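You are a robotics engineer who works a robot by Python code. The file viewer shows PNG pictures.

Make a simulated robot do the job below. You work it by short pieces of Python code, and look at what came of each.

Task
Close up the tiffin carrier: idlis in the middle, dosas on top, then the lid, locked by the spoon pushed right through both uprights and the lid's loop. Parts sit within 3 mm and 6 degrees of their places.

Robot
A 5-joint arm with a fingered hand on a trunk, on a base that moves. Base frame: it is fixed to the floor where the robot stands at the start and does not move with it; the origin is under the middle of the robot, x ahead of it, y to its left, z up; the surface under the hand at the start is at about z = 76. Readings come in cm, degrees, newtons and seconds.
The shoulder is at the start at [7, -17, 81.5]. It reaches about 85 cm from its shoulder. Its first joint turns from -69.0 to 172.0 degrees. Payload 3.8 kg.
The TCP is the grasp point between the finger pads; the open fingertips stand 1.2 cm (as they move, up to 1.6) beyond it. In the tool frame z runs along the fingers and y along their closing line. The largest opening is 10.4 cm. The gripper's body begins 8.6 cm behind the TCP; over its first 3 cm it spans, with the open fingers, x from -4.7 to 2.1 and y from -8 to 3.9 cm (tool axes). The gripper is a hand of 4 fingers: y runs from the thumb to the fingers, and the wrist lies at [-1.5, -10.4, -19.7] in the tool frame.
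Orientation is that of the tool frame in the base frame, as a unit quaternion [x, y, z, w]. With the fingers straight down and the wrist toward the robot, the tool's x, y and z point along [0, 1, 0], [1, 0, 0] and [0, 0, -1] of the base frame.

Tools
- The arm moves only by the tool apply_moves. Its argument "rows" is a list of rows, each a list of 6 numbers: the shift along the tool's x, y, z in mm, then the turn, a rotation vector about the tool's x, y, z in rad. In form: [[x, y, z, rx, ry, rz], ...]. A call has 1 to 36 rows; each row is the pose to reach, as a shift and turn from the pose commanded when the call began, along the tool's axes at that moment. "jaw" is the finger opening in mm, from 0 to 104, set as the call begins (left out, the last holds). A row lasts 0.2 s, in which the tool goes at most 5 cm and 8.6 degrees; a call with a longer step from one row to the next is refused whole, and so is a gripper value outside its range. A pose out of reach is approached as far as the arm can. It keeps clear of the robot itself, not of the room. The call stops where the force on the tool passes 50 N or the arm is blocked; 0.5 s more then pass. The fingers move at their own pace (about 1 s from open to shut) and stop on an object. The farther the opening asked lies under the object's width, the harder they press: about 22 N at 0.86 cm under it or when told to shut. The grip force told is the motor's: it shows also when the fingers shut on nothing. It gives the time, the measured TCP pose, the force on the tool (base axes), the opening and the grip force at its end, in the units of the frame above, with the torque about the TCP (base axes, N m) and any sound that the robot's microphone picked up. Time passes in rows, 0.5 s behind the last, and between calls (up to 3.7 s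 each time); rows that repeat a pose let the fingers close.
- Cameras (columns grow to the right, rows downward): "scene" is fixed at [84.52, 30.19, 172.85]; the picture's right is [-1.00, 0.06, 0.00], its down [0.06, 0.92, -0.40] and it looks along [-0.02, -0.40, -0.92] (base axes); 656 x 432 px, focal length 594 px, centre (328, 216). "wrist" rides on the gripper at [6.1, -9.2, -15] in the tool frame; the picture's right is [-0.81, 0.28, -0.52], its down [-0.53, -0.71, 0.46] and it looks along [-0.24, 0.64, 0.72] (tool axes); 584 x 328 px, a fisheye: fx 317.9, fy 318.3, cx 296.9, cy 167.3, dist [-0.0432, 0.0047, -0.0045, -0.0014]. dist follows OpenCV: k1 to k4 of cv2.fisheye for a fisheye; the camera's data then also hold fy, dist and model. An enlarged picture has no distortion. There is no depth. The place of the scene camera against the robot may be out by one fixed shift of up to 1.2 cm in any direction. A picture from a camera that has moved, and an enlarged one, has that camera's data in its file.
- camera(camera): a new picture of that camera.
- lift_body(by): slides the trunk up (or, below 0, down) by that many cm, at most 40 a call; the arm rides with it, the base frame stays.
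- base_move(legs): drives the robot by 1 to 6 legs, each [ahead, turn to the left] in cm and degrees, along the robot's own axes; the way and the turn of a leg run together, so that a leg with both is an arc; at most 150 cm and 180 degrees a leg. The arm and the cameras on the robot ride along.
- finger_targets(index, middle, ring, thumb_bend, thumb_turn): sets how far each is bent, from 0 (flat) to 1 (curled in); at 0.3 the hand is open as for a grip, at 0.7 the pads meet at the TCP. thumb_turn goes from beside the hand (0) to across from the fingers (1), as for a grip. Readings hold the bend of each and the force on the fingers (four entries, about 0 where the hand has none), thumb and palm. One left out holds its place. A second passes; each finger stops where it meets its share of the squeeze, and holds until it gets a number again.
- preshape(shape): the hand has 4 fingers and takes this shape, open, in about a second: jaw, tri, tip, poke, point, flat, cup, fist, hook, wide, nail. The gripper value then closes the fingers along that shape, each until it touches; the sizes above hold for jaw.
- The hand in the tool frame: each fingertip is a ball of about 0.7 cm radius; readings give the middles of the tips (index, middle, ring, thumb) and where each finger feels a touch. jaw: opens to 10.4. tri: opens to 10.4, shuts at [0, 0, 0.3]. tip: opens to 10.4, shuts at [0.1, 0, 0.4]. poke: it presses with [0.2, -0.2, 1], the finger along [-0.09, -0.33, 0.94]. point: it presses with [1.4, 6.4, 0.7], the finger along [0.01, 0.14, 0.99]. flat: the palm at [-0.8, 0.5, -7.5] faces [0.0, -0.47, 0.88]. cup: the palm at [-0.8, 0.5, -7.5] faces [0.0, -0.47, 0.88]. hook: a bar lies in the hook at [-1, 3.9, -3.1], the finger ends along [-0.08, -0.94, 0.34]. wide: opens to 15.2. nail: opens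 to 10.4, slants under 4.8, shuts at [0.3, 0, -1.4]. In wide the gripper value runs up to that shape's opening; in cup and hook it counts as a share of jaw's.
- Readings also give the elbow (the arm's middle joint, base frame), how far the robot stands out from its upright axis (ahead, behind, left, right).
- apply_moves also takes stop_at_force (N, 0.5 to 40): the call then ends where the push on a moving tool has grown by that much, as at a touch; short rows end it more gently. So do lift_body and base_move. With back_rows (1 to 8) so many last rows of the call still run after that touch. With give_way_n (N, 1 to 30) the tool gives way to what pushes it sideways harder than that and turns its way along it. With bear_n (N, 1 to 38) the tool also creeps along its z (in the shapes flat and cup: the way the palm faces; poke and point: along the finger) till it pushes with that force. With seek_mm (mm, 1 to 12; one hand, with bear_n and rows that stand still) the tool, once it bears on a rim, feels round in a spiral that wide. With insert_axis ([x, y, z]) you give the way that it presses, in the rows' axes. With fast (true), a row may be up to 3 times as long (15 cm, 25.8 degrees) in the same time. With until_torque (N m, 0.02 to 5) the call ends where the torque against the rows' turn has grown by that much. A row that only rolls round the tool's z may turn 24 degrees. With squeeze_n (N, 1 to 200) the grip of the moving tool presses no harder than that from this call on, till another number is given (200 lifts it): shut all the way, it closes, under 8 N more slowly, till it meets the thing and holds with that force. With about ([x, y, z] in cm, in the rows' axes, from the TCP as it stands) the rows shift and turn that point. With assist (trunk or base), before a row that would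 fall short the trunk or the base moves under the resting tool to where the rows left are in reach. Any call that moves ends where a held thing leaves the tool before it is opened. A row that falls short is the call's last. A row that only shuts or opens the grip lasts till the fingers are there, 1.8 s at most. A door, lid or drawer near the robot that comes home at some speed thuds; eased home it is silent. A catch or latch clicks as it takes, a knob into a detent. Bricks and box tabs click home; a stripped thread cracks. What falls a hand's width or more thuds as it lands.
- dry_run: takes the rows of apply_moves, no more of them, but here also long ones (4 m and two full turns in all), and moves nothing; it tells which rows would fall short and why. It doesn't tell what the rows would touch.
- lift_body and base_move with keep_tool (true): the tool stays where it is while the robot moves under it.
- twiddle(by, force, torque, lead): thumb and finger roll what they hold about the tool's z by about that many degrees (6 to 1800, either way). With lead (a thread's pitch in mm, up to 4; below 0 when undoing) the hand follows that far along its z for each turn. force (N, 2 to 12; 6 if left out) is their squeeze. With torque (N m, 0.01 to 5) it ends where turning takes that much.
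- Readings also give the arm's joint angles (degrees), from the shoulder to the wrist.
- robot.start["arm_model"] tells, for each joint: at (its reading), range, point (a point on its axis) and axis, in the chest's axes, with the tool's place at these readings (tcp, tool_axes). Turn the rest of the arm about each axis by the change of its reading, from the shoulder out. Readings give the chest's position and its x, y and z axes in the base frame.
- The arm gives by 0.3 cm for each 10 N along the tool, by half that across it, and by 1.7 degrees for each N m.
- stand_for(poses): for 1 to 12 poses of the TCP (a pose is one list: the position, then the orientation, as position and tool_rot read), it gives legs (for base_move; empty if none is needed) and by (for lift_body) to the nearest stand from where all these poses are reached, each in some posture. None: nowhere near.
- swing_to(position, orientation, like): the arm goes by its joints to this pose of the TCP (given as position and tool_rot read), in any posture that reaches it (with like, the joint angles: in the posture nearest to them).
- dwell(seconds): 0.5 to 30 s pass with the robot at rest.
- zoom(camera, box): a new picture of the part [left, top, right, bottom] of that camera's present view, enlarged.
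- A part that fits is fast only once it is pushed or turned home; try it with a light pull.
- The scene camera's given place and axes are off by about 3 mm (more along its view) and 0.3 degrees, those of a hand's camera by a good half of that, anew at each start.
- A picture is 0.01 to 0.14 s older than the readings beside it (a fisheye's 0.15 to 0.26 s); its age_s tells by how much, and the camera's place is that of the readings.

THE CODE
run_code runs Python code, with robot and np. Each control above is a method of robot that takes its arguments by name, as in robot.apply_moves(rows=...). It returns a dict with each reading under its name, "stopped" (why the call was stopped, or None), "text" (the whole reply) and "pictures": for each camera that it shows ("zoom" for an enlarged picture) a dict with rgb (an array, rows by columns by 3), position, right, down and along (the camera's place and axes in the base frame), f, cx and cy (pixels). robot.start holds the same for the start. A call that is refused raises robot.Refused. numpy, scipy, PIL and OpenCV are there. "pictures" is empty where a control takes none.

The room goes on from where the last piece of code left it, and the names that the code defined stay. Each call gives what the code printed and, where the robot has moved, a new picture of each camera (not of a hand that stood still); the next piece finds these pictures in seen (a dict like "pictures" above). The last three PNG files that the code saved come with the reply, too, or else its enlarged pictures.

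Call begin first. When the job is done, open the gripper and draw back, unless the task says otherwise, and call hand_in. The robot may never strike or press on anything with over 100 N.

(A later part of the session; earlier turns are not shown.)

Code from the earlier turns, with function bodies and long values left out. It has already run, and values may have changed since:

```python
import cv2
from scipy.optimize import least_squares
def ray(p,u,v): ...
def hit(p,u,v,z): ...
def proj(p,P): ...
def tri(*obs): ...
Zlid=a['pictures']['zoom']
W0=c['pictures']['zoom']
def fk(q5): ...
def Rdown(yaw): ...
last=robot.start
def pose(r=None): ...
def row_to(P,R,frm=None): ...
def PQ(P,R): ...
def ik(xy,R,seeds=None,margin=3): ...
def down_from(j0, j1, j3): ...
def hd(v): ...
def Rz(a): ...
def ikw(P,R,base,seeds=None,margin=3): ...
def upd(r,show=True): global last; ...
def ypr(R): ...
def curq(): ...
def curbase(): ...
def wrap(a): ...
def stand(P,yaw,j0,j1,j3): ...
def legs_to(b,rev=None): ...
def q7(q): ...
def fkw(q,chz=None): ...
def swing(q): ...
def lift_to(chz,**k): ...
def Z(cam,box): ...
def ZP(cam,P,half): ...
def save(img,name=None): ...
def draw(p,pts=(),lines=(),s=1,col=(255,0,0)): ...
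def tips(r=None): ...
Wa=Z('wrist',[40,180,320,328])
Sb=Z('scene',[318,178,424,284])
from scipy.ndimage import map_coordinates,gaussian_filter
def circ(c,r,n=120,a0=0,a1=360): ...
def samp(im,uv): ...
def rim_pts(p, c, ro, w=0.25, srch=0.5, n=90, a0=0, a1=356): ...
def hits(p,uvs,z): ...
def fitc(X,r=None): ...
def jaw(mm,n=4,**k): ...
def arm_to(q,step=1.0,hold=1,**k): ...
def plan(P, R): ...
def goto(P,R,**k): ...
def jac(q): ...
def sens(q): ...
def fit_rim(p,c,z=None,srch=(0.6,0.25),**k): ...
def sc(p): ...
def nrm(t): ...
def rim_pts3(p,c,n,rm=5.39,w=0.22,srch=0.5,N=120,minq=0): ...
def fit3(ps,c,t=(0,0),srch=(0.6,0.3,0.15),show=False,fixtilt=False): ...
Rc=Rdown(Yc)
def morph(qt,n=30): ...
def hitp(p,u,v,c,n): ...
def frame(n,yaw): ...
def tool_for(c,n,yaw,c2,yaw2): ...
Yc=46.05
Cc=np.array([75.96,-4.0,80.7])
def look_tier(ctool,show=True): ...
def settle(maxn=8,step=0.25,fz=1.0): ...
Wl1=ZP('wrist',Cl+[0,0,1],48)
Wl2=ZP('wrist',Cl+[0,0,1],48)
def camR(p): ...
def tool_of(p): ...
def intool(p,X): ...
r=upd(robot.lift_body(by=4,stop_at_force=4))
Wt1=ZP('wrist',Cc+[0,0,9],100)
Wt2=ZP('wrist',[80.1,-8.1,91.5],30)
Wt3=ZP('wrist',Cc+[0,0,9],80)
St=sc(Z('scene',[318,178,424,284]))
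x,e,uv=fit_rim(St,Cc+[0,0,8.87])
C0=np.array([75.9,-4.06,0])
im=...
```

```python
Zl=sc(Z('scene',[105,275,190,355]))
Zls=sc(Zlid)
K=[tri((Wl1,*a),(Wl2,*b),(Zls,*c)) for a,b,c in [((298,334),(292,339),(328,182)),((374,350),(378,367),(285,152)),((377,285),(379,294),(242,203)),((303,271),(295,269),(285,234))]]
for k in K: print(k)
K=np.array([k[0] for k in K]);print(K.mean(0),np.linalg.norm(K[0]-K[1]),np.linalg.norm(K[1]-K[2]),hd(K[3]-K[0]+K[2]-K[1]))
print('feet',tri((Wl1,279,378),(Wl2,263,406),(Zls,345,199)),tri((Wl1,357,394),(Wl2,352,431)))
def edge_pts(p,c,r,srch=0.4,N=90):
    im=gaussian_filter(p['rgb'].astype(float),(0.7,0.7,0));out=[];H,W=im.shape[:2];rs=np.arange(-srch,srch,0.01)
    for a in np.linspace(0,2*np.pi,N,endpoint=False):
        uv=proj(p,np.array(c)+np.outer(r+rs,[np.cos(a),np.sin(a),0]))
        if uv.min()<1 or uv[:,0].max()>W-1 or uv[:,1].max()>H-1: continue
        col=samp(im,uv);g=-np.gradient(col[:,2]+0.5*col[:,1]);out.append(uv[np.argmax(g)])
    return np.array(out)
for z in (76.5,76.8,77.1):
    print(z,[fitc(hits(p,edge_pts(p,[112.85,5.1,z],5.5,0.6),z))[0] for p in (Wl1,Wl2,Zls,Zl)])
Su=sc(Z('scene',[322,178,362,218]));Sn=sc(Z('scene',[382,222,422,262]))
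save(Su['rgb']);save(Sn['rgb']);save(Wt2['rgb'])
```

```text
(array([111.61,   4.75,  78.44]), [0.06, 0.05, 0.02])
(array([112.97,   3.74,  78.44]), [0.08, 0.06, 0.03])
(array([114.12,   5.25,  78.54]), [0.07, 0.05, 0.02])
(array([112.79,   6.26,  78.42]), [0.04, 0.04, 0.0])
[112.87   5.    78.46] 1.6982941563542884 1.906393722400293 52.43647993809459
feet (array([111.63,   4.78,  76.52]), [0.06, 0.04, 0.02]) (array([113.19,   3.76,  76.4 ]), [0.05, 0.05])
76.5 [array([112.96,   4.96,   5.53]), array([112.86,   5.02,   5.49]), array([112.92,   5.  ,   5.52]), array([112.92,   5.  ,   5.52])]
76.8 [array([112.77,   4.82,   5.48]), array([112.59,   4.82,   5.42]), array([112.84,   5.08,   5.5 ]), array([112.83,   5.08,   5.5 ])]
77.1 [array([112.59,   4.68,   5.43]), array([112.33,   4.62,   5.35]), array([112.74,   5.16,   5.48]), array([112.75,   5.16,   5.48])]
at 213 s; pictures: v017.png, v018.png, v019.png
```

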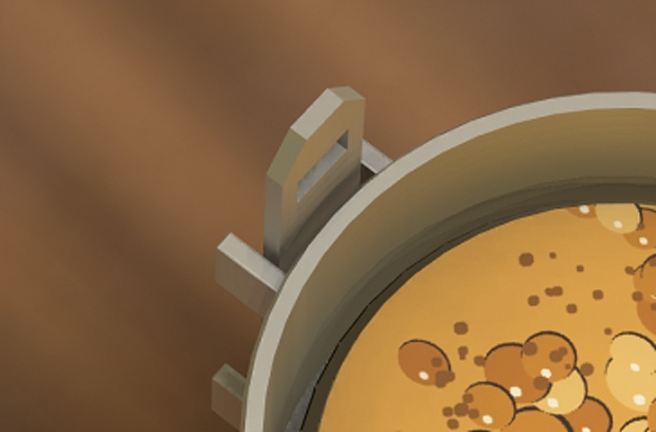

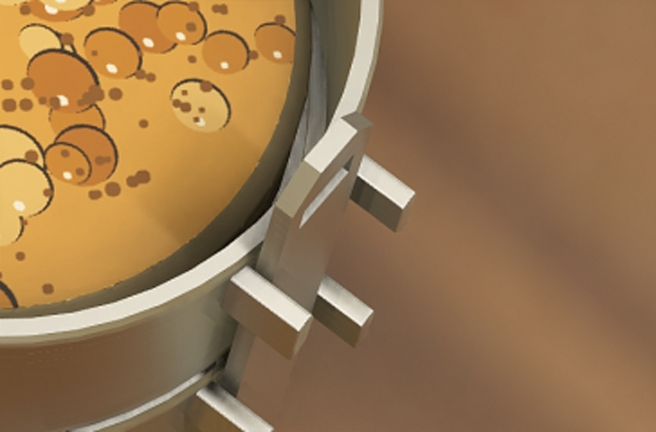

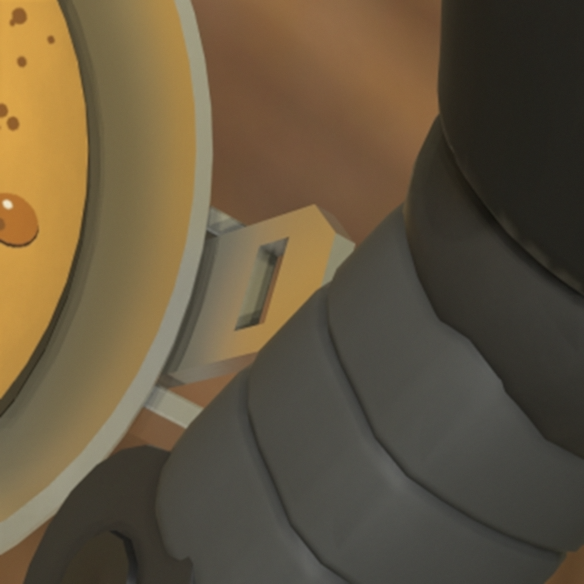

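```python
r=upd(robot.preshape(shape='tip'));print(r['fingertips'],r['bend'])
jaw(40,5);jaw(19,4);jaw(8,4)
Wtip=Z('wrist',[170,100,400,328])
jaw(40,4)
Cl=np.array([112.88,5.0,76.5]);Yl=52.4
def edge_d(b): return (b[0]-87.4)*.753+(b[1]+39.2)*.66,np.hypot(b[0]-87.4,b[1]+39.2)
for c in [(70,20,25),(72,20,20),(60,20,18),(55,20,15),(85,25,25),(88,28,25),(90,25,20)]:
    b,cz,q=stand([Cl[0],Cl[1],78],Yl,*c);P,R,pts=fk(q);print(c,np.round(b,1),round(cz),np.round(edge_d(b),1),np.array(sens(q)),'elbow',round(pts[2][2]-P[2]))
```

```text
t 214.1 P [75.23, -4.19, 124.51] yaw/tilt [46.1  0.3 -1.6] F [1.0, 0.5, 1.0] q [89.0, 28.1, 44.6, -97.0, -1.8] base [10.44, -53.29, 72.5] chz 124.42 gap 9.66 grip 0.1  
[[0.13, 5.96, 0.2], [-0.88, -0.41, -4.42], [-2.47, -0.69, -5.15], [-0.04, -6.03, 0.1]] [0.31, 0.91, 0.93, 0.31, 0.97]
t 216.7 P [75.24, -4.19, 124.51] yaw/tilt [46.1  0.3 -1.6] F [1.0, -0.4, 0.0] q [89.0, 28.1, 44.5, -97.0, -1.8] base [10.44, -53.29, 72.5] chz 124.42 gap 3.78 grip 0.0  
   tips [[0.02, 2.69, 0.36], [-0.96, -0.39, -4.72], [-2.5, -0.74, -5.47], [0.0, -2.79, 0.28]] ff [0.0, 0.0, 0.1, 0.0, 0.0, 0.1] bend [0.54, 0.93, 0.95, 0.55, 1.0]
t 218.3 P [75.24, -4.19, 124.51] yaw/tilt [46.1  0.3 -1.6] F [0.0, -0.8, 0.4] q [89.0, 28.1, 44.5, -97.0, -1.8] base [10.44, -53.29, 72.5] chz 124.42 gap 1.72 grip 0.0  
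   tips [[-0.02, 1.61, 0.36], [-0.96, -0.39, -4.72], [-2.5, -0.74, -5.47], [-0.01, -1.79, 0.34]] ff [0.0, 0.0, 0.0, 0.0, 0.1, 0.0] bend [0.62, 0.93, 0.95, 0.63, 1.0]
t 219.5 P [75.24, -4.19, 124.51] yaw/tilt [46.1  0.3 -1.6] F [0.2, 0.0, -0.6] q [89.0, 28.1, 44.5, -97.0, -1.8] base [10.44, -53.29, 72.5] chz 124.42 gap 0.76 grip 0.1  
   tips [[0.1, 1.14, 0.43], [-0.96, -0.39, -4.72], [-2.5, -0.74, -5.47], [0.02, -1.17, 0.23]] ff [0.0, 0.1, 0.1, 0.0, 0.1, 0.1] bend [0.66, 0.93, 0.95, 0.67, 1.0]
t 221.1 P [75.24, -4.19, 124.51] yaw/tilt [46.1  0.3 -1.6] F [-0.6, -1.0, -0.1] q [89.0, 28.1, 44.5, -97.0, -1.8] base [10.44, -53.29, 72.5] chz 124.42 gap 3.8 grip 0.1  
   tips [[0.0, 2.72, 0.4], [-0.96, -0.39, -4.72], [-2.5, -0.74, -5.47], [-0.09, -2.81, 0.32]] ff [0.0, 0.1, 0.0, 0.0, 0.0, 0.0] bend [0.54, 0.93, 0.95, 0.55, 1.0]
(70, 20, 25) [ 59.5 -61.8  80.3] 106 [-36.   35.9] [-12.25 -19.94   8.6 ] elbow 20
(72, 20, 20) [ 58.6 -61.4  79.6] 106 [-36.3  36.4] [ -5.02 -12.03   3.26] elbow 21
(60, 20, 18) [ 62.6 -61.   83.2] 119 [-33.1  33.1] [-1.39 -2.66  0.81] elbow 28
(55, 20, 15) [ 63.9 -59.3  84.4] 125 [-30.9  30.9] [-0.81 -1.9   0.41] elbow 31
(85, 25, 25) [ 54.8 -59.   80.1] 90 [-37.6  38.1] [ 1.14  3.95 -0.97] elbow 13
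(88, 28, 25) [ 53.8 -58.1  81.6] 87 [-37.8  38.6] [ 0.69  3.23 -0.65] elbow 11
(90, 25, 20) [ 52.1 -56.1  77.4] 88 [-37.8  39.2] [ 0.52  4.   -0.55] elbow 13
at 221 s; pictures: scene, wrist, 260_zoom.png
```

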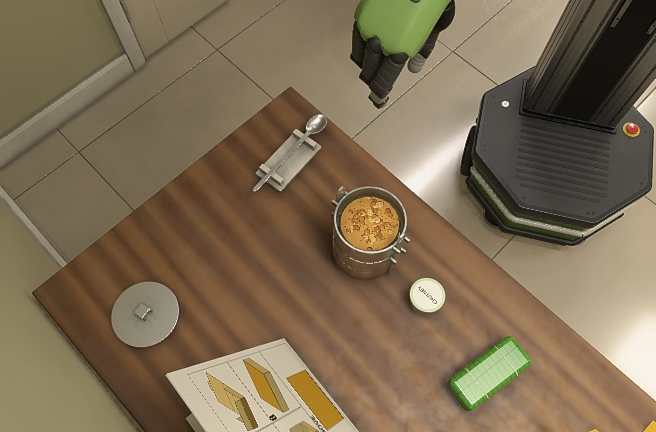

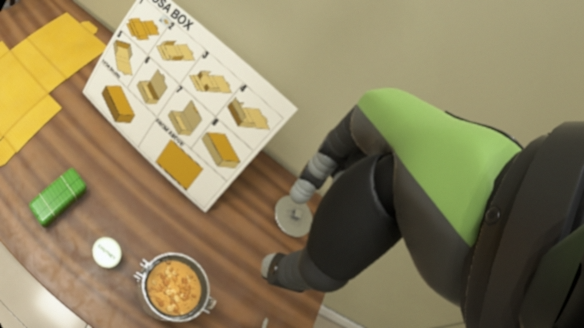

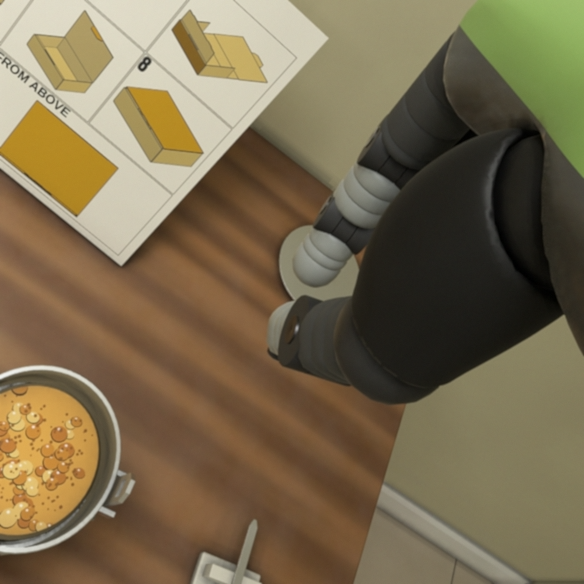

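```python
bl,cz,ql=stand([Cl[0],Cl[1],78],Yl,86,25,28);print(bl,cz)
mid=(bl[0]-21,bl[1]-21,45)
lg=legs_to(mid,True);print(lg)
upd(robot.base_move(legs=lg[:2]))
lg=legs_to(bl,False);print(lg)
upd(robot.base_move(legs=lg[:1]))
lg=legs_to(bl,False);print(lg)
upd(robot.base_move(legs=lg[1:2]))
```

```text
(np.float64(54.643866058684544), np.float64(-58.028181409527704), np.float64(79.5964810885546)) 87.90801595100847
[[0, 59.842142763421606], [-34.57012203853189, 0], [0, -87.47444608272272]]
t 225.8 P [25.56, 1.44, 124.75] yaw/tilt [104.    0.2  -1.4] F [0.7, 0.5, 0.2] q [89.2, 28.1, 44.3, -96.9, -1.9] base [32.91, -79.66, 130.7] chz 124.38 gap 3.8 grip 0.2  
[[0, -85.25271151732835], [30.728483895138144, 0], [0, 34.21682481488588]]
t 229.7 P [113.57, -65.94, 124.64] yaw/tilt [18.6  0.3 -1.3] F [0.2, -0.5, 0.5] q [89.5, 28.1, 43.7, -96.6, -2.0] base [33.53, -79.33, 45.0] chz 124.28 gap 3.8 grip 0.0  
[[0, 0.033122135260043706], [30.642994154926708, 0], [0, 34.50663849995374]]
t 232.2 P [136.08, -43.71, 124.51] yaw/tilt [18.4  0.4 -1.4] F [0.0, 0.0, 0.7] q [89.4, 28.1, 43.9, -96.6, -2.0] base [55.66, -57.2, 44.6] chz 124.39 gap 3.8 grip 0.0
at 232 s; pictures: scene, wrist
```

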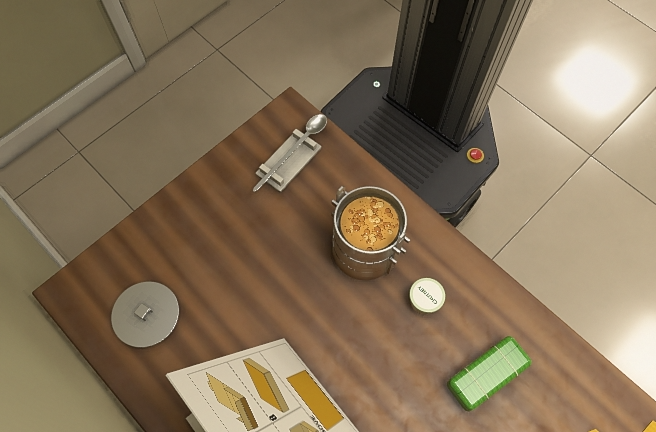

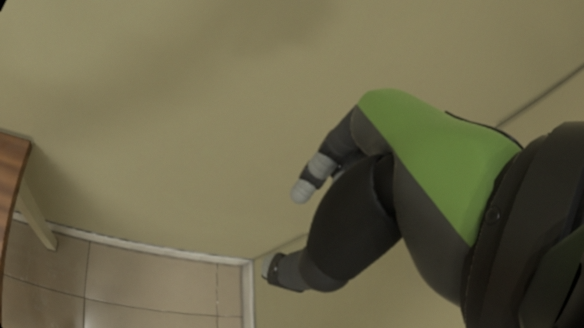

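```python
upd(robot.base_move(legs=[[0,float(bl[2]-curbase()[2])]]))
Rl=Rdown(Yl)
print(plan([Cl[0],Cl[1],100],Rl))
goto([Cl[0],Cl[1],98],Rl)
Wl3=ZP('wrist',Cl+[0,0,1],55)
upd(robot.lift_body(by=84-last['position'][2],stop_at_force=5))
Wl4=ZP('wrist',Cl+[0,0,1],70)
Kc=np.r_[K,K[:1]]
save(draw(Wl3,lines=[Kc,circ(Cl,5.5)]));save(draw(Wl4,lines=[Kc,circ(Cl,5.5)],pts=tips()))
```

```text
t 234.6 P [114.14, -0.36, 124.47] yaw/tilt [52.9  0.3 -1.6] F [0.0, 0.0, -0.8] q [89.4, 28.1, 43.9, -96.7, -2.0] base [55.32, -57.29, 79.2] chz 124.39 gap 3.8 grip 0.0  
(array([ 85.75,  24.7 ,  34.27, -83.44,   2.96]), np.float64(107.32838176755337))
  goto dq [-3.65 -3.4  -9.63 13.26  4.96] dtrunk -19.06
t 236.9 P [113.0, 5.01, 117.01] yaw/tilt [52.6 -0.1 -0.1] F [0.4, 0.3, -0.3] q [85.7, 24.7, 34.2, -83.2, 2.7] base [55.32, -57.29, 79.2] chz 124.39 gap 3.8 grip 0.2  
t 239.7 P [112.92, 5.08, 98.14] yaw/tilt [52.6 -0.2 -0.2] F [0.0, 0.4, 0.5] q [85.5, 24.7, 34.6, -83.3, 2.9] base [55.32, -57.29, 79.2] chz 105.55 gap 3.8 grip 0.0  
t 248.9 P [112.96, 5.0, 83.92] yaw/tilt [52.6 -0.1 -0.1] F [0.0, -0.2, 0.4] q [85.6, 24.7, 34.4, -83.2, 2.8] base [55.32, -57.29, 79.2] chz 91.42 gap 3.8 grip 0.0
at 249 s; pictures: scene, wrist, v020.png, v021.png
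```

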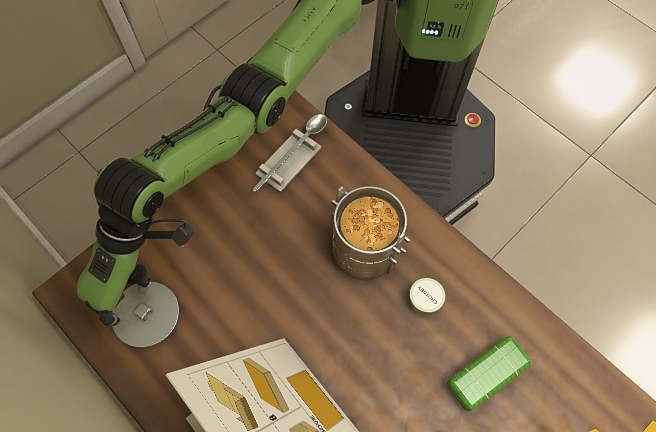

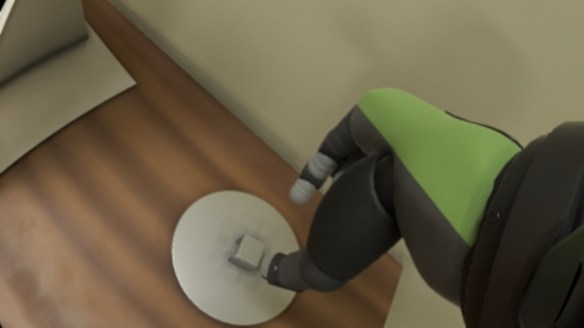

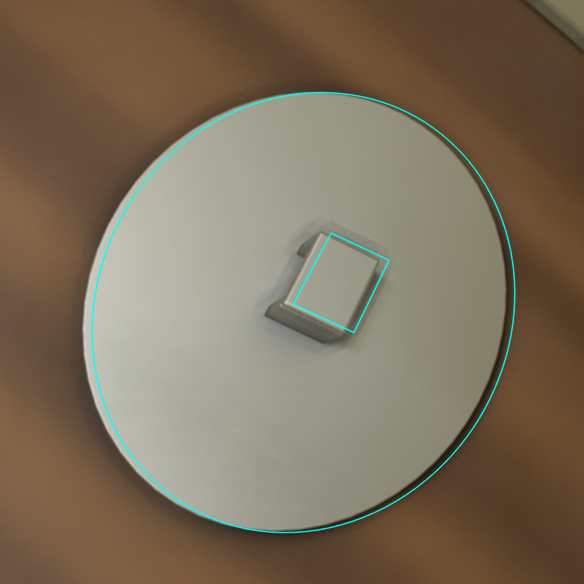

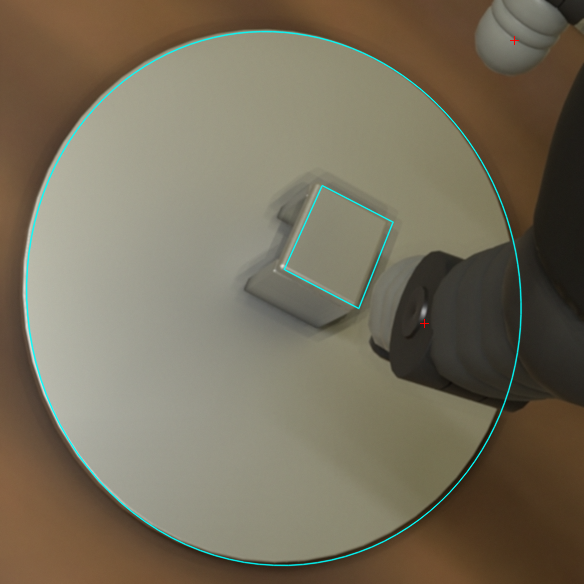

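```python
print(last['elbow'])
r=upd(robot.lift_body(by=78.05-last['position'][2],stop_at_force=4));print(last['elbow'])
w=ZP('wrist',Cl+[0,0,1],85);save(draw(w,lines=[Kc,circ(Cl,5.5)],pts=tips()))
print(intool(w,K.mean(0)))
if not r['stopped']:
    jaw(26,3)
    jaw(0,8,squeeze_n=8);print(last.get('touch'))
    upd(robot.lift_body(by=2));upd(robot.dwell(seconds=1));print(last['mean force'],last['finger forces'],last.get('touch'),last['fingertips'])
    w=ZP('wrist',Cl+[0,0,3],105);save(w['rgb'])
    s=sc(ZP('scene',Cl+[0,0,3],55));save(s['rgb'])
```

```text
[92.94, -25.59, 92.12]
t 253.1 P [113.07, 4.97, 78.11] yaw/tilt [52.6 -0.1 -0.1] F [-0.8, 0.2, 0.1] q [85.6, 24.7, 34.1, -83.0, 2.8] base [55.32, -57.29, 79.2] chz 85.57 gap 3.8 grip 0.1  
[92.96, -25.67, 86.2]
[ 0.2  -0.08 -0.46]
t 254.3 P [113.06, 4.97, 78.09] yaw/tilt [52.6 -0.1 -0.1] F [0.9, -0.2, -0.6] q [85.6, 24.7, 34.1, -82.9, 2.8] base [55.32, -57.29, 79.2] chz 85.57 gap 2.7 grip 0.1  
   tips [[-0.05, 1.97, 0.3], [-0.96, -0.39, -4.72], [-2.5, -0.74, -5.47], [0.01, -2.06, 0.28]] ff [0.1, 0.0, 0.0, 0.0, 0.1, 0.0] bend [0.6, 0.93, 0.95, 0.6, 1.0]
t 256.7 P [113.06, 4.98, 78.07] yaw/tilt [52.6 -0.1 -0.1] F [-0.1, 0.4, 0.2] q [85.6, 24.7, 34.1, -82.9, 2.8] base [55.32, -57.29, 79.2] chz 85.57 gap 1.9 grip 7.7  
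   tips [[0.16, 1.6, 0.31], [-0.82, -0.15, -5.83], [-2.45, -0.52, -6.55], [0.01, -1.4, 0.27]] ff [6.3, 0.0, 0.0, 0.0, 6.4, 0.0] bend [0.63, 1.0, 1.0, 0.64, 1.0]
[[0.07, 1.09, 0.34], None, None, [-0.01, -0.91, 0.31]]
t 257.6 P [113.02, 4.97, 80.18] yaw/tilt [52.6 -0.3 -0. ] F [0.1, -0.1, -0.6] q [85.9, 24.7, 34.1, -83.2, 2.7] base [55.32, -57.29, 79.2] chz 87.31 gap 1.9 grip 8.2  
t 258.6 P [113.01, 4.96, 80.23] yaw/tilt [52.6 -0.3 -0. ] F [-0.6, -0.9, 0.0] q [86.0, 24.7, 34.1, -83.2, 2.7] base [55.32, -57.29, 79.2] chz 87.3 gap 1.9 grip 7.3  
[0.29, -0.08, -0.81] [6.4, 0.0, 0.1, 0.0, 6.4, 0.1] [[0.09, 1.07, 0.46], None, None, [0.0, -0.94, 0.36]] [[0.16, 1.6, 0.31], [-0.74, -0.21, -5.93], [-2.57, -0.41, -6.63], [0.01, -1.4, 0.27]]
at 259 s; pictures: scene, wrist, v022.png, v023.png, v024.png
```

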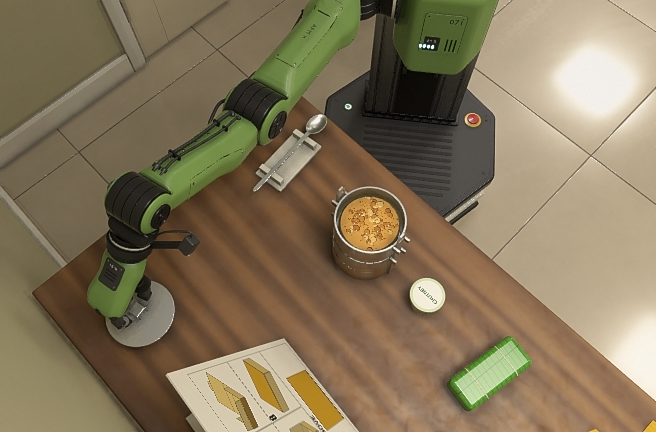

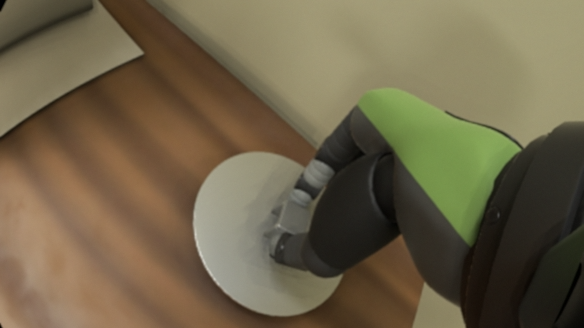

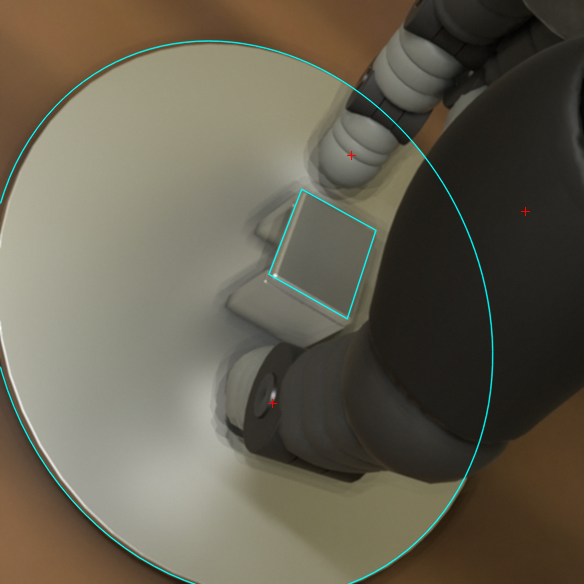

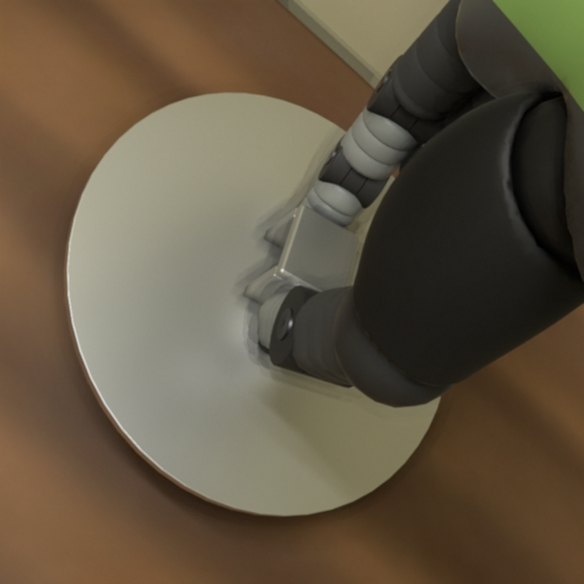

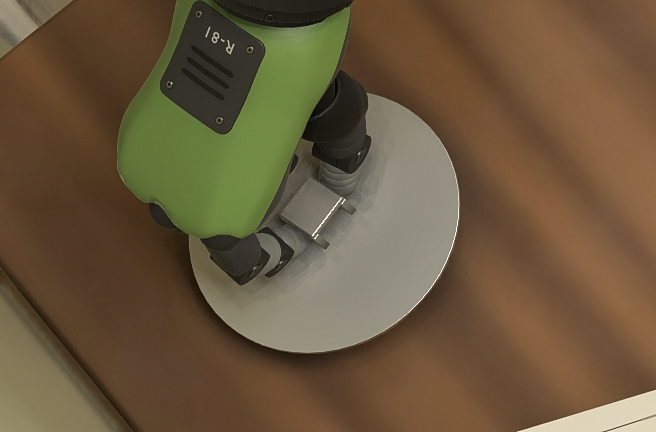

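```python
upd(robot.lift_body(by=26))
Cc=np.array([75.66,-4.08,80.7])
b,cz,qc=stand([Cc[0],Cc[1],100],Yc,90,28,38);print(b,qc,sens(qc))
upd(robot.base_move(legs=[[0,float(45-curbase()[2])],[-30,0]]))
lg=legs_to(b,False);print(lg)
upd(robot.base_move(legs=lg[:1]))
lg=legs_to(b,False);upd(robot.base_move(legs=lg[1:2]))
upd(robot.base_move(legs=[[0,float(b[2]-curbase()[2])]]))
print(last['finger forces'],plan([Cc[0],Cc[1],98],Rc))
```

```text
t 261.9 P [112.93, 4.97, 106.01] yaw/tilt [52.6 -0.1 -0.1] F [0.2, 0.3, -0.8] q [85.8, 24.7, 34.0, -83.0, 2.7] base [55.32, -57.29, 79.2] chz 113.45 gap 1.9 grip 7.6  
(np.float64(10.950218815384716), np.float64(-56.55841160594083), np.float64(74.05643540350704)) [ 90.    28.    38.   -91.     0.01] (np.float64(0.5773977563264454), np.float64(1.5980685273744997), np.float64(-0.6486364095975495))
t 266.1 P [117.19, -58.61, 106.07] yaw/tilt [18.4 -0.2  0.1] F [1.0, -0.4, -0.4] q [85.5, 24.7, 34.6, -83.3, 3.2] base [34.25, -78.54, 46.0] chz 113.42 gap 1.9 grip 8.0  
[[0, 91.88119190944474], [32.431394392576635, 0], [0, -63.44055505987896]]
t 270.5 P [13.12, 3.57, 105.99] yaw/tilt [109.6  -0.2   0.1] F [-0.8, 0.0, -0.4] q [85.5, 24.7, 34.7, -83.4, 3.2] base [34.66, -78.26, 136.7] chz 113.42 gap 1.75 grip 7.8  
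t 273.0 P [-10.17, 26.19, 106.09] yaw/tilt [109.3  -0.2   0.1] F [0.8, -0.4, -0.5] q [85.5, 24.7, 34.7, -83.4, 3.2] base [10.73, -56.39, 136.6] chz 113.56 gap 1.75 grip 7.8  
t 276.1 P [73.46, 0.99, 106.02] yaw/tilt [47.2 -0.2  0.1] F [0.5, 0.0, 0.1] q [85.5, 24.7, 34.6, -83.3, 3.2] base [10.92, -55.67, 74.2] chz 113.47 gap 1.71 grip 8.1  
[5.9, 0.1, 0.1, 0.0, 5.9, 0.1] (array([ 91.17,  28.8 ,  37.95, -91.97,  -0.92]), np.float64(98.77000154839709))
at 276 s; pictures: scene, wrist
```

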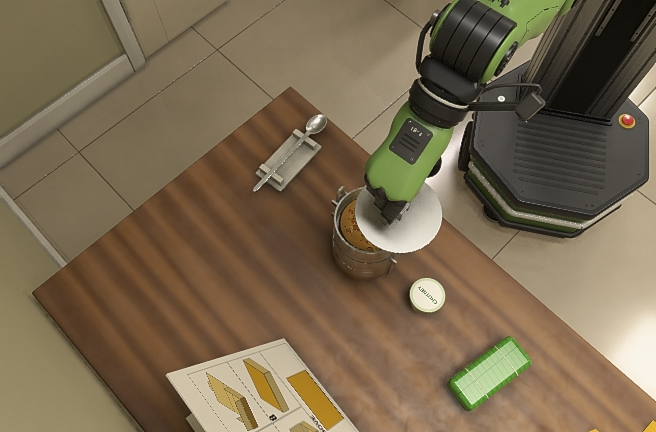

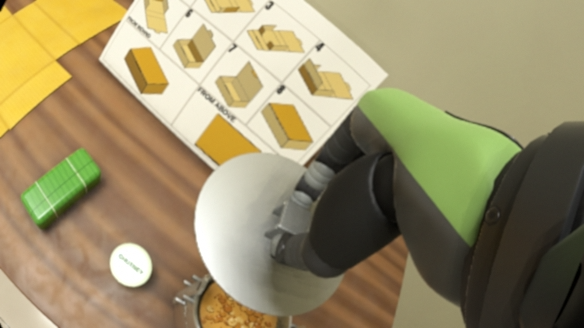

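```python
goto([Cc[0],Cc[1],97.5],Rc)
def edge3(p,c,n,r=5.5,srch=0.4,N=120):
    im=gaussian_filter(p['rgb'].astype(float),(0.6,0.6,0));out=[];H,W=im.shape[:2];rs=np.arange(-srch,srch,0.005)
    e1=np.cross([0,1,0],n);e1/=np.linalg.norm(e1);e2=np.cross(n,e1)
    for a in np.linspace(0,2*np.pi,N,endpoint=False):
        uv=proj(p,np.array(c)+np.outer(r+rs,np.cos(a)*e1+np.sin(a)*e2))
        if uv.min()<1 or uv[:,0].max()>W-1 or uv[:,1].max()>H-1: continue
        col=samp(im,uv);g=np.linalg.norm(np.gradient(col,axis=0),axis=1)
        i=np.argmax(g>0.6*g.max());j=i+np.argmax(g[i:i+12])
        if g.max()>0.5 and col[0].mean()>105 and abs(col[0][0]-col[0][2])<45 and abs(col[0][0]-col[0][1])<18: out.append(uv[j])
    return np.array(out)
def fitlid(ps,c,t=(0,0),srch=(0.5,0.25,0.12),show=False,fixtilt=False):
    x=np.r_[c,t].astype(float)
    for s in srch:
        uvs=[edge3(p,x[:3],nrm(x[3:]),srch=s) for p in ps]
        D=[(np.array(p['position']),np.array([ray(p,*q)[1] for q in uv])) for p,uv in zip(ps,uvs) if len(uv)]
        def f(x):
            n=nrm(x[3:]);r=[]
            for o,d in D:
                X=o+d*(((x[:3]-o)@n)/(d@n))[:,None];r.append(np.linalg.norm(X-x[:3],axis=1)-5.5)
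            return np.concatenate(r+[x[3:]*(30 if fixtilt else 0.01)])
        for fs in (0.1,0.02): o=least_squares(f,x,loss='cauchy',f_scale=fs);x=o.x
    if show:
        for p,uv in zip(ps,uvs):
            C=circ([0,0,0],5.5);C[:,2]=-(C[:,0]*x[3]+C[:,1]*x[4]);im=draw(p,lines=[C+x[:3]])
            for u,v in uv: cv2.circle(im,(int(u),int(v)),1,(255,0,0),-1)
            save(im)
    return x[:3],np.degrees(x[3:]),round(float(np.median(np.abs(o.fun))),3),int((np.abs(o.fun)<0.04).sum())
P,R=pose();c0=P+R@np.array([0.15,0.05,1.55])
w=ZP('wrist',c0,105);s=sc(ZP('scene',c0+[0,0,-2],55))
o=fitlid([w],c0);print(o,intool(w,o[0]))
o=fitlid([w,s],c0,show=True);print(o,intool(w,o[0]))
save(cv2.resize(s['rgb'][100:330,200:520],None,fx=3,fy=3,interpolation=cv2.INTER_CUBIC))
```

```text
goto dq [ 5.67  4.1   3.35 -8.67 -4.12] dtrunk -15.2
t 278.7 P [75.78, -3.91, 112.81] yaw/tilt [46.5 -0.  -0.1] F [1.0, 0.7, -0.8] q [91.1, 28.8, 38.0, -91.9, -1.1] base [10.92, -55.67, 74.2] chz 113.47 gap 1.71 grip 8.5  
t 280.9 P [75.67, -4.07, 97.48] yaw/tilt [46.3  0.  -0.3] F [0.4, -0.1, 0.0] q [91.0, 28.8, 38.2, -92.0, -1.1] base [10.92, -55.67, 74.2] chz 98.32 gap 1.73 grip 7.9  
(array([76.03, -3.74, 95.78]), array([-0.77, -0.59]), 0.004, 70) [0.03 0.45 1.59]
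(array([75.77, -3.71, 96.18]), array([-1.16,  3.17]), 0.015, 91) [0.23 0.3  1.2 ]
at 281 s; pictures: scene, wrist, v025.png, v026.png, v027.png
```

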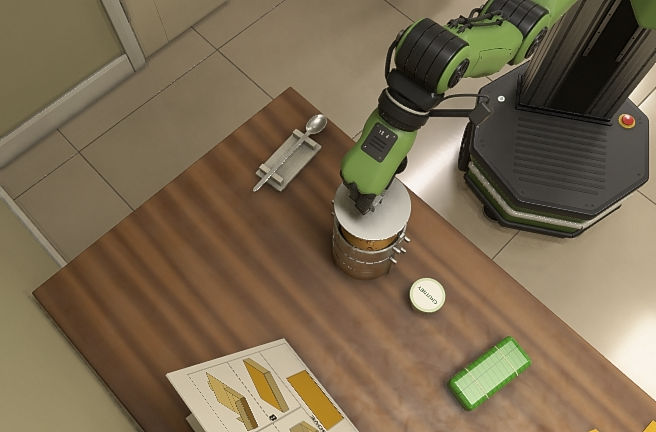

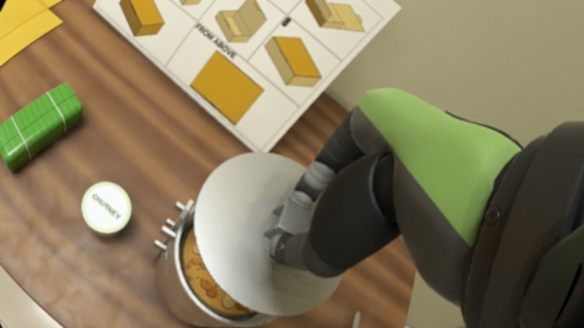

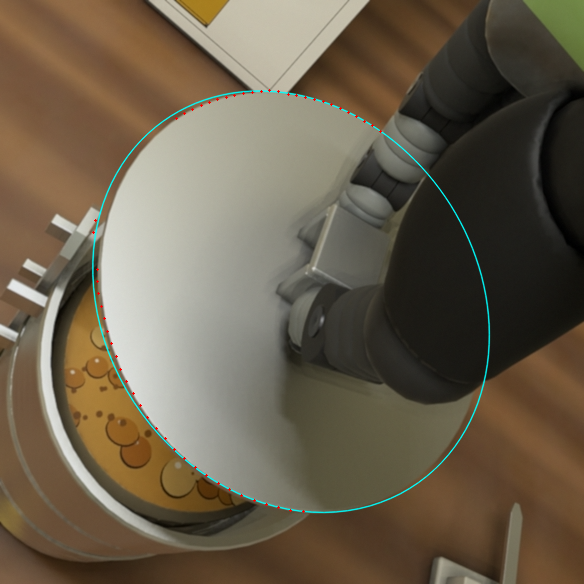

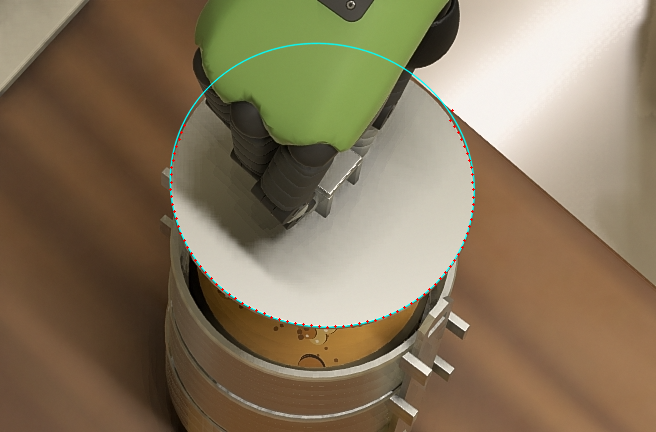

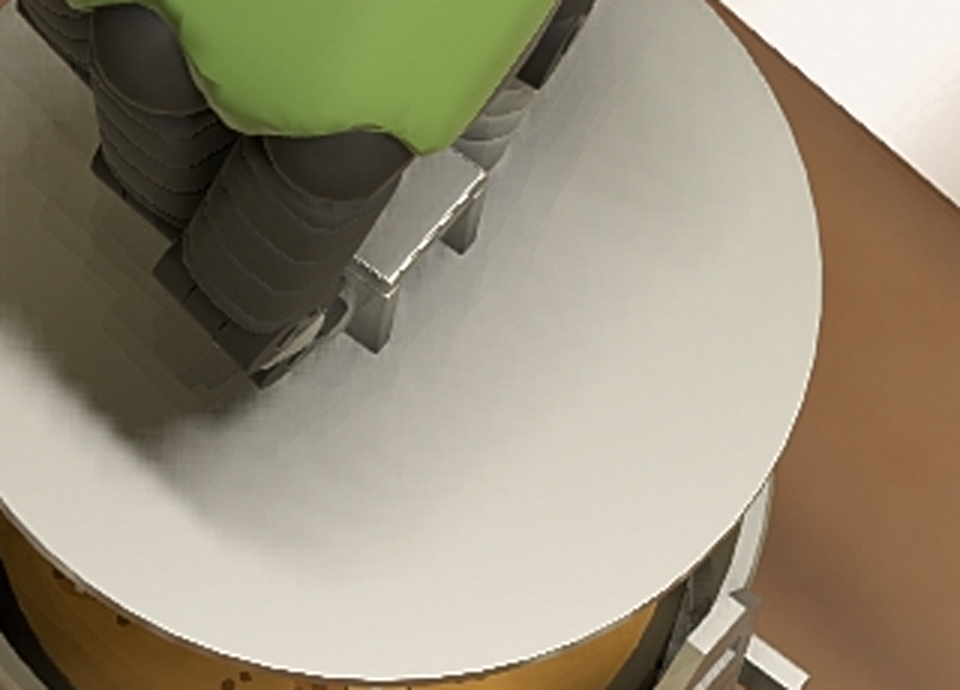

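```python
def lid_scene(s,z):
    c=np.array([Cc[0],Cc[1],z])
    for sr in (0.6,0.2):
        uv=edge3(s,c,np.array([0,0,1.]),srch=sr);x,e=fitc(hits(s,uv,z),5.5);c[:2]=x[:2]
    return c,e
cs,e=lid_scene(s,95.85);print(cs,e)
A=hit(s,200+387/3,100+281/3,97.8);B=hit(s,200+483/3,100+175/3,97.8);print(A,B,hd(A-B),np.linalg.norm(A-B))
A=hit(w,330,205,97.75);B=hit(w,311,270,97.75);print(A,B,hd(A-B),np.linalg.norm(A-B))
Uf=hit(Su,319,113,92.7);Un=hit(Sn,329,146,92.7);print('uprights',Uf,Un,(Uf+Un)/2,hd(Uf-Un)+90)
w3=ZP('wrist',c0+[0,0,1.5],25)
```

```text
[75.74 -3.75 95.85] 0.013322522707755802
[75.77 -2.53 97.8 ] [74.5  -3.83 97.8 ] 45.83145942492405 1.81347898713738
[75.83 -2.48 97.75] [74.66 -3.9  97.75] 50.50218712993805 1.8475443789993853
uprights [79.87 -8.03 92.7 ] [71.59  0.09 92.7 ] [75.73 -3.97 92.7 ] 45.56615565944498
at 281 s; pictures: 302_zoom.png
```

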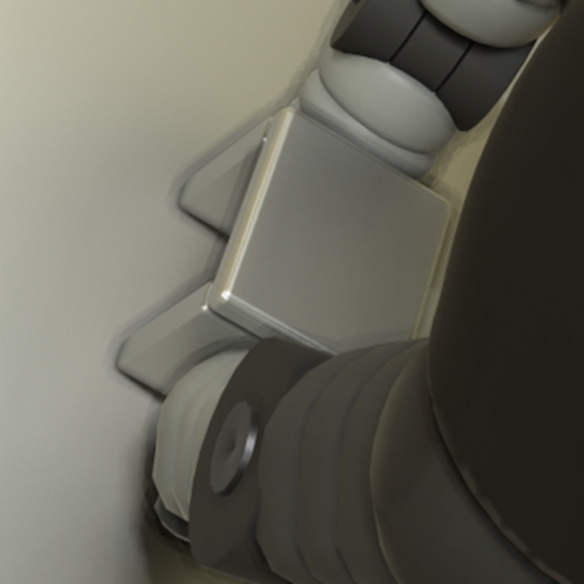

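```python
H=lambda a,b:hd(hit(w3,*a,97.75)-hit(w3,*b,97.75))
print(H((289,111),(226,296)),H((449,204),(416,338)),H((449,204),(291,108))+90,H((330,352),(226,296))+90, 'tool yaw',ypr(tool_of(w3)[1]))
```

```text
47.97647666833757 49.283942460023106 47.223648553264525 48.98021057925045 tool yaw [np.float64(46.453330734839845), np.float64(-0.04746753636728323), np.float64(0.02222844707809402)]
at 281 s; pictures: none, as the robot has not moved
```

```python
Pt,Rt=tool_for(cs,nrm(np.radians([-0.7,-0.4])),47.7,[75.66,-4.06,93.9],45.9);print(Pt,ypr(Rt))
goto(Pt,Rt)
s=sc(ZP('scene',[75.7,-4,92],55));z=last['position'][2]-1.62
cs,e=lid_scene(s,z);print(cs,e)
P,R=pose();c0=P+R@np.array([0.1,0.3,1.6]);w=ZP('wrist',c0+R@[2,0,1],110)
print(fitlid([w],c0))
```

```text
[75.6  -4.36 95.53] [np.float64(44.51197058369525), np.float64(0.7937970215415259), np.float64(-0.02553371201964323)]
  goto dq [-2.37  0.22  2.49 -1.29  2.2 ] dtrunk -0.74
t 281.7 P [75.74, -4.29, 96.18] yaw/tilt [44.5  1.2  0.1] F [0.4, -0.7, -1.0] q [88.9, 29.0, 40.0, -93.2, 1.1] base [10.92, -55.67, 74.2] chz 98.33 gap 1.73 grip 8.3  
t 282.5 P [75.68, -4.37, 95.52] yaw/tilt [44.5  1.2  0.1] F [-0.3, 0.5, -0.2] q [89.0, 29.1, 39.8, -93.0, 1.1] base [10.92, -55.67, 74.2] chz 97.65 gap 1.73 grip 8.2  
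[75.71 -3.96 93.9 ] 0.005638922854093842
(array([75.9 , -3.99, 93.75]), array([0.18, 0.63]), 0.004, 79)
at 282 s; pictures: scene, wrist, 306_zoom.png, 308_zoom.png
```

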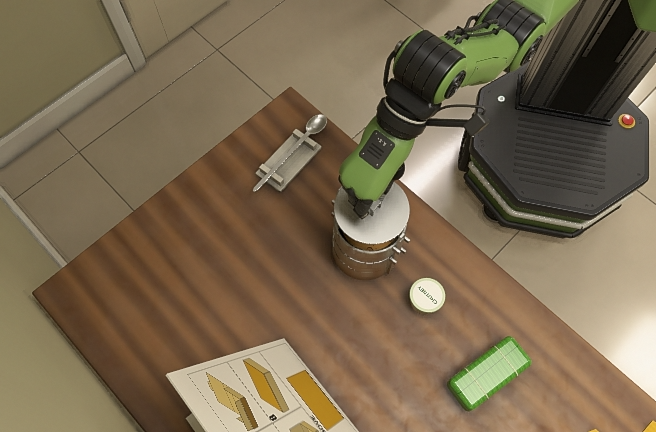

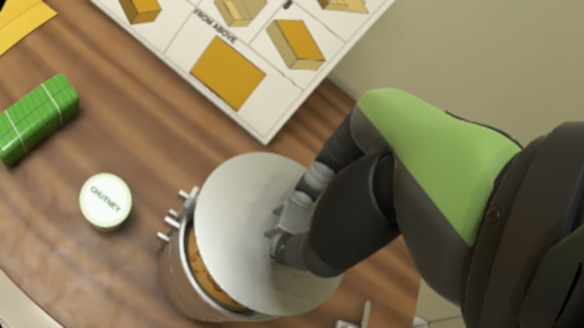

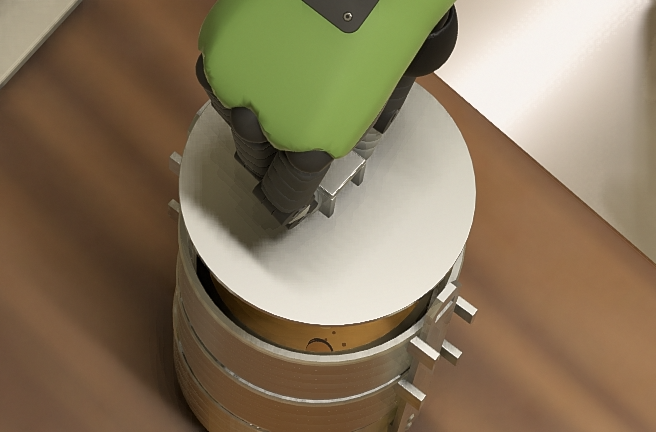

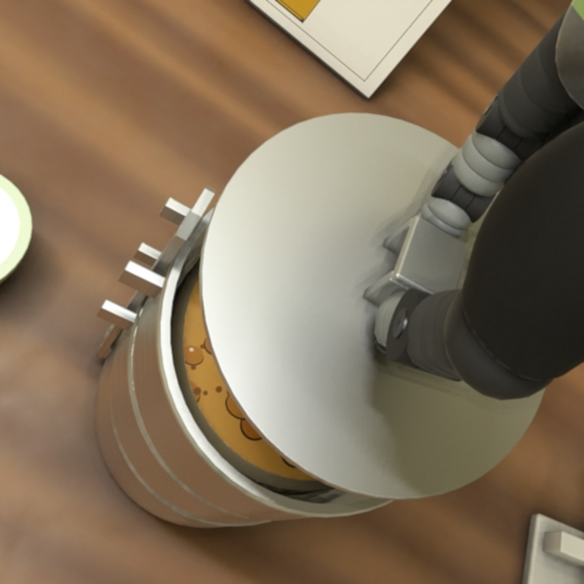

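```python
upd(robot.apply_moves(rows=[[0,-0.8,0,0,0,0]]*2))
def look_lid():
    s=sc(ZP('scene',[75.7,-4,90],55));z=last['position'][2]-1.62
    cs,e=lid_scene(s,z);print('scene',cs,e)
    P,R=pose();c0=P+R@np.array([0.1,0.3,1.6]);w=ZP('wrist',c0+R@[2,0,1],110)
    o=fitlid([w],c0);print('wrist',o,intool(w,o[0]));return s,w
r=upd(robot.lift_body(by=-1.4,stop_at_force=2));s,w=look_lid()
r=upd(robot.lift_body(by=-1.6,stop_at_force=2));s,w=look_lid()
```

```text
t 283.9 P [75.67, -4.4, 95.57] yaw/tilt [44.4  1.1  0. ] F [0.5, 0.4, 0.0] q [88.8, 29.1, 40.3, -93.4, 1.1] base [10.92, -55.67, 74.2] chz 97.65 gap 1.73 grip 8.2  
t 285.4 P [75.66, -4.46, 94.09] yaw/tilt [44.5  1.3  0.2] F [0.1, 0.1, -0.5] q [89.0, 29.1, 39.8, -93.2, 1.0] base [10.92, -55.67, 74.2] chz 96.25 gap 1.73 grip 7.6  
scene [75.69 -4.13 92.47] 0.008743168452134853
wrist (array([75.97, -4.01, 92.41]), array([0.06, 0.34]), 0.004, 71) [0.03 0.44 1.57]
t 286.9 P [75.7, -4.36, 92.62] yaw/tilt [44.5  1.3  0.1] F [0.6, 0.1, -0.8] q [88.9, 29.1, 40.1, -93.2, 1.0] base [10.92, -55.67, 74.2] chz 94.64 gap 1.73 grip 7.7  
scene [75.7  -4.06 91.  ] 0.009328904425671247
wrist (array([75.87, -4.06, 90.94]), array([0.28, 0.47]), 0.004, 78) [0.03 0.42 1.54]
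at 287 s; pictures: scene, wrist, 315_zoom.png, 318_zoom.png, 320_zoom.png
```

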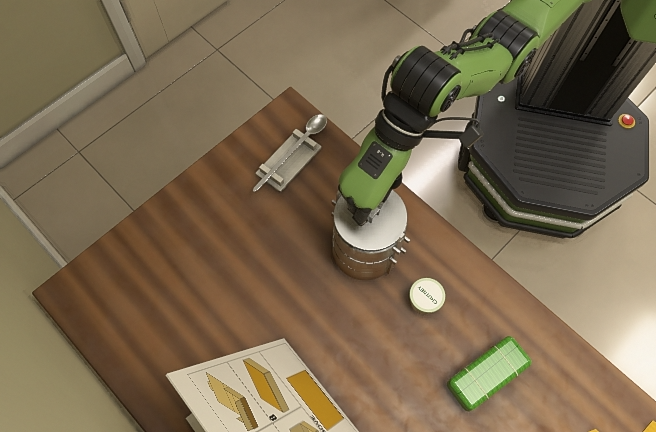

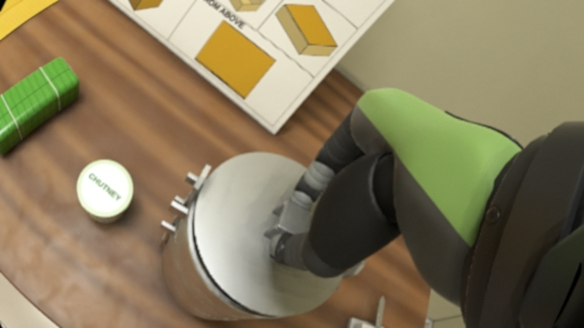

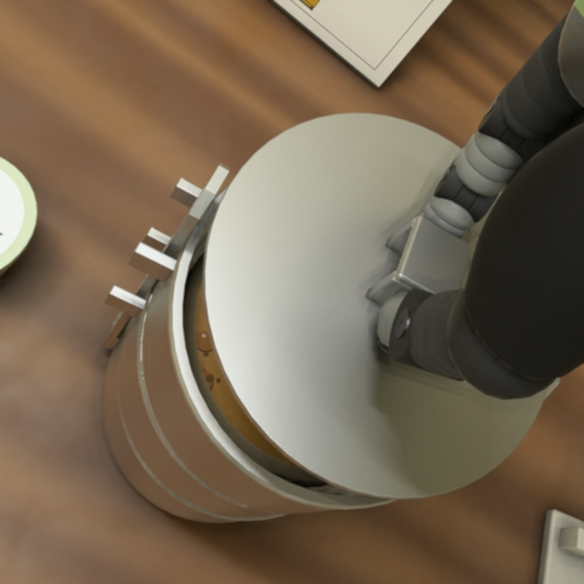

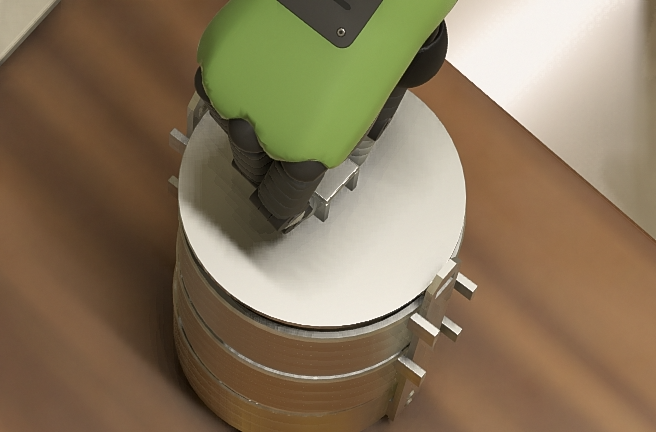

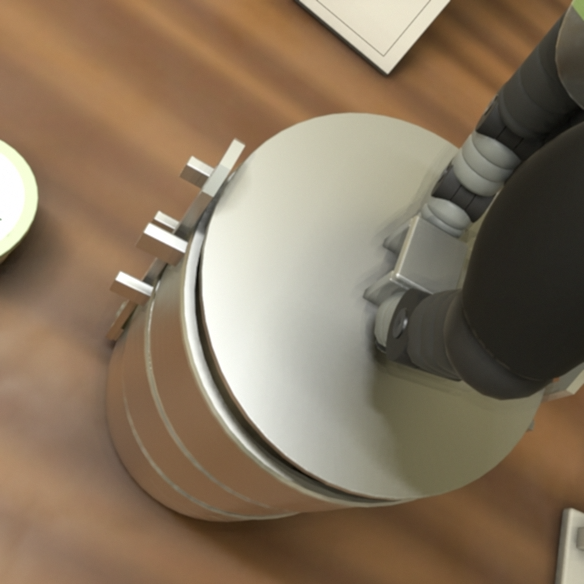

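```python
upd(robot.apply_moves(rows=[[0.3,-0.6,0,0,0,0]]*2))
upd(robot.lift_body(by=-0.5))
settle(maxn=7,step=0.2,fz=1.5)
s,w=look_lid()
```

```text
t 287.4 P [75.67, -4.35, 92.64] yaw/tilt [44.5  1.3  0.1] F [-0.1, 0.0, -0.4] q [88.9, 29.1, 40.1, -93.3, 1.1] base [10.92, -55.67, 74.2] chz 94.64 gap 1.73 grip 8.1  
t 288.2 P [75.58, -4.44, 92.12] yaw/tilt [44.5  1.3  0.1] F [0.4, 0.4, -0.4] q [88.9, 29.1, 40.4, -93.6, 1.1] base [10.92, -55.67, 74.2] chz 93.95 gap 1.73 grip 8.0  
  z 92.11 chz 93.95 meanF [-0.23, 0.23, -0.61] M [-0.01, 0.01, 0.03] [6.0, 0.0, 0.1, 0.0, 6.0, 0.0]
  z 91.65 chz 93.63 meanF [0.15, -0.14, -0.72] M [0.0, -0.02, 0.0] [5.9, 0.1, 0.1, 0.1, 6.0, 0.0]
  z 91.61 chz 93.63 meanF [0.15, -0.04, 0.34] M [-0.01, -0.01, -0.01] [6.2, 0.0, 0.0, 0.1, 6.2, 0.1]
  z 91.43 chz 93.08 meanF [-0.65, 0.01, 3.28] M [0.02, -0.02, -0.04] [6.4, 0.0, 0.1, 0.0, 6.7, 0.0]
scene [75.57 -4.17 89.81] 0.0068572718552273315
wrist (array([75.78, -4.03, 89.83]), array([ 0.01, -0.7 ]), 0.004, 63) [0.03 0.46 1.55]
at 293 s; pictures: scene, wrist, 333_zoom.png, 335_zoom.png
```

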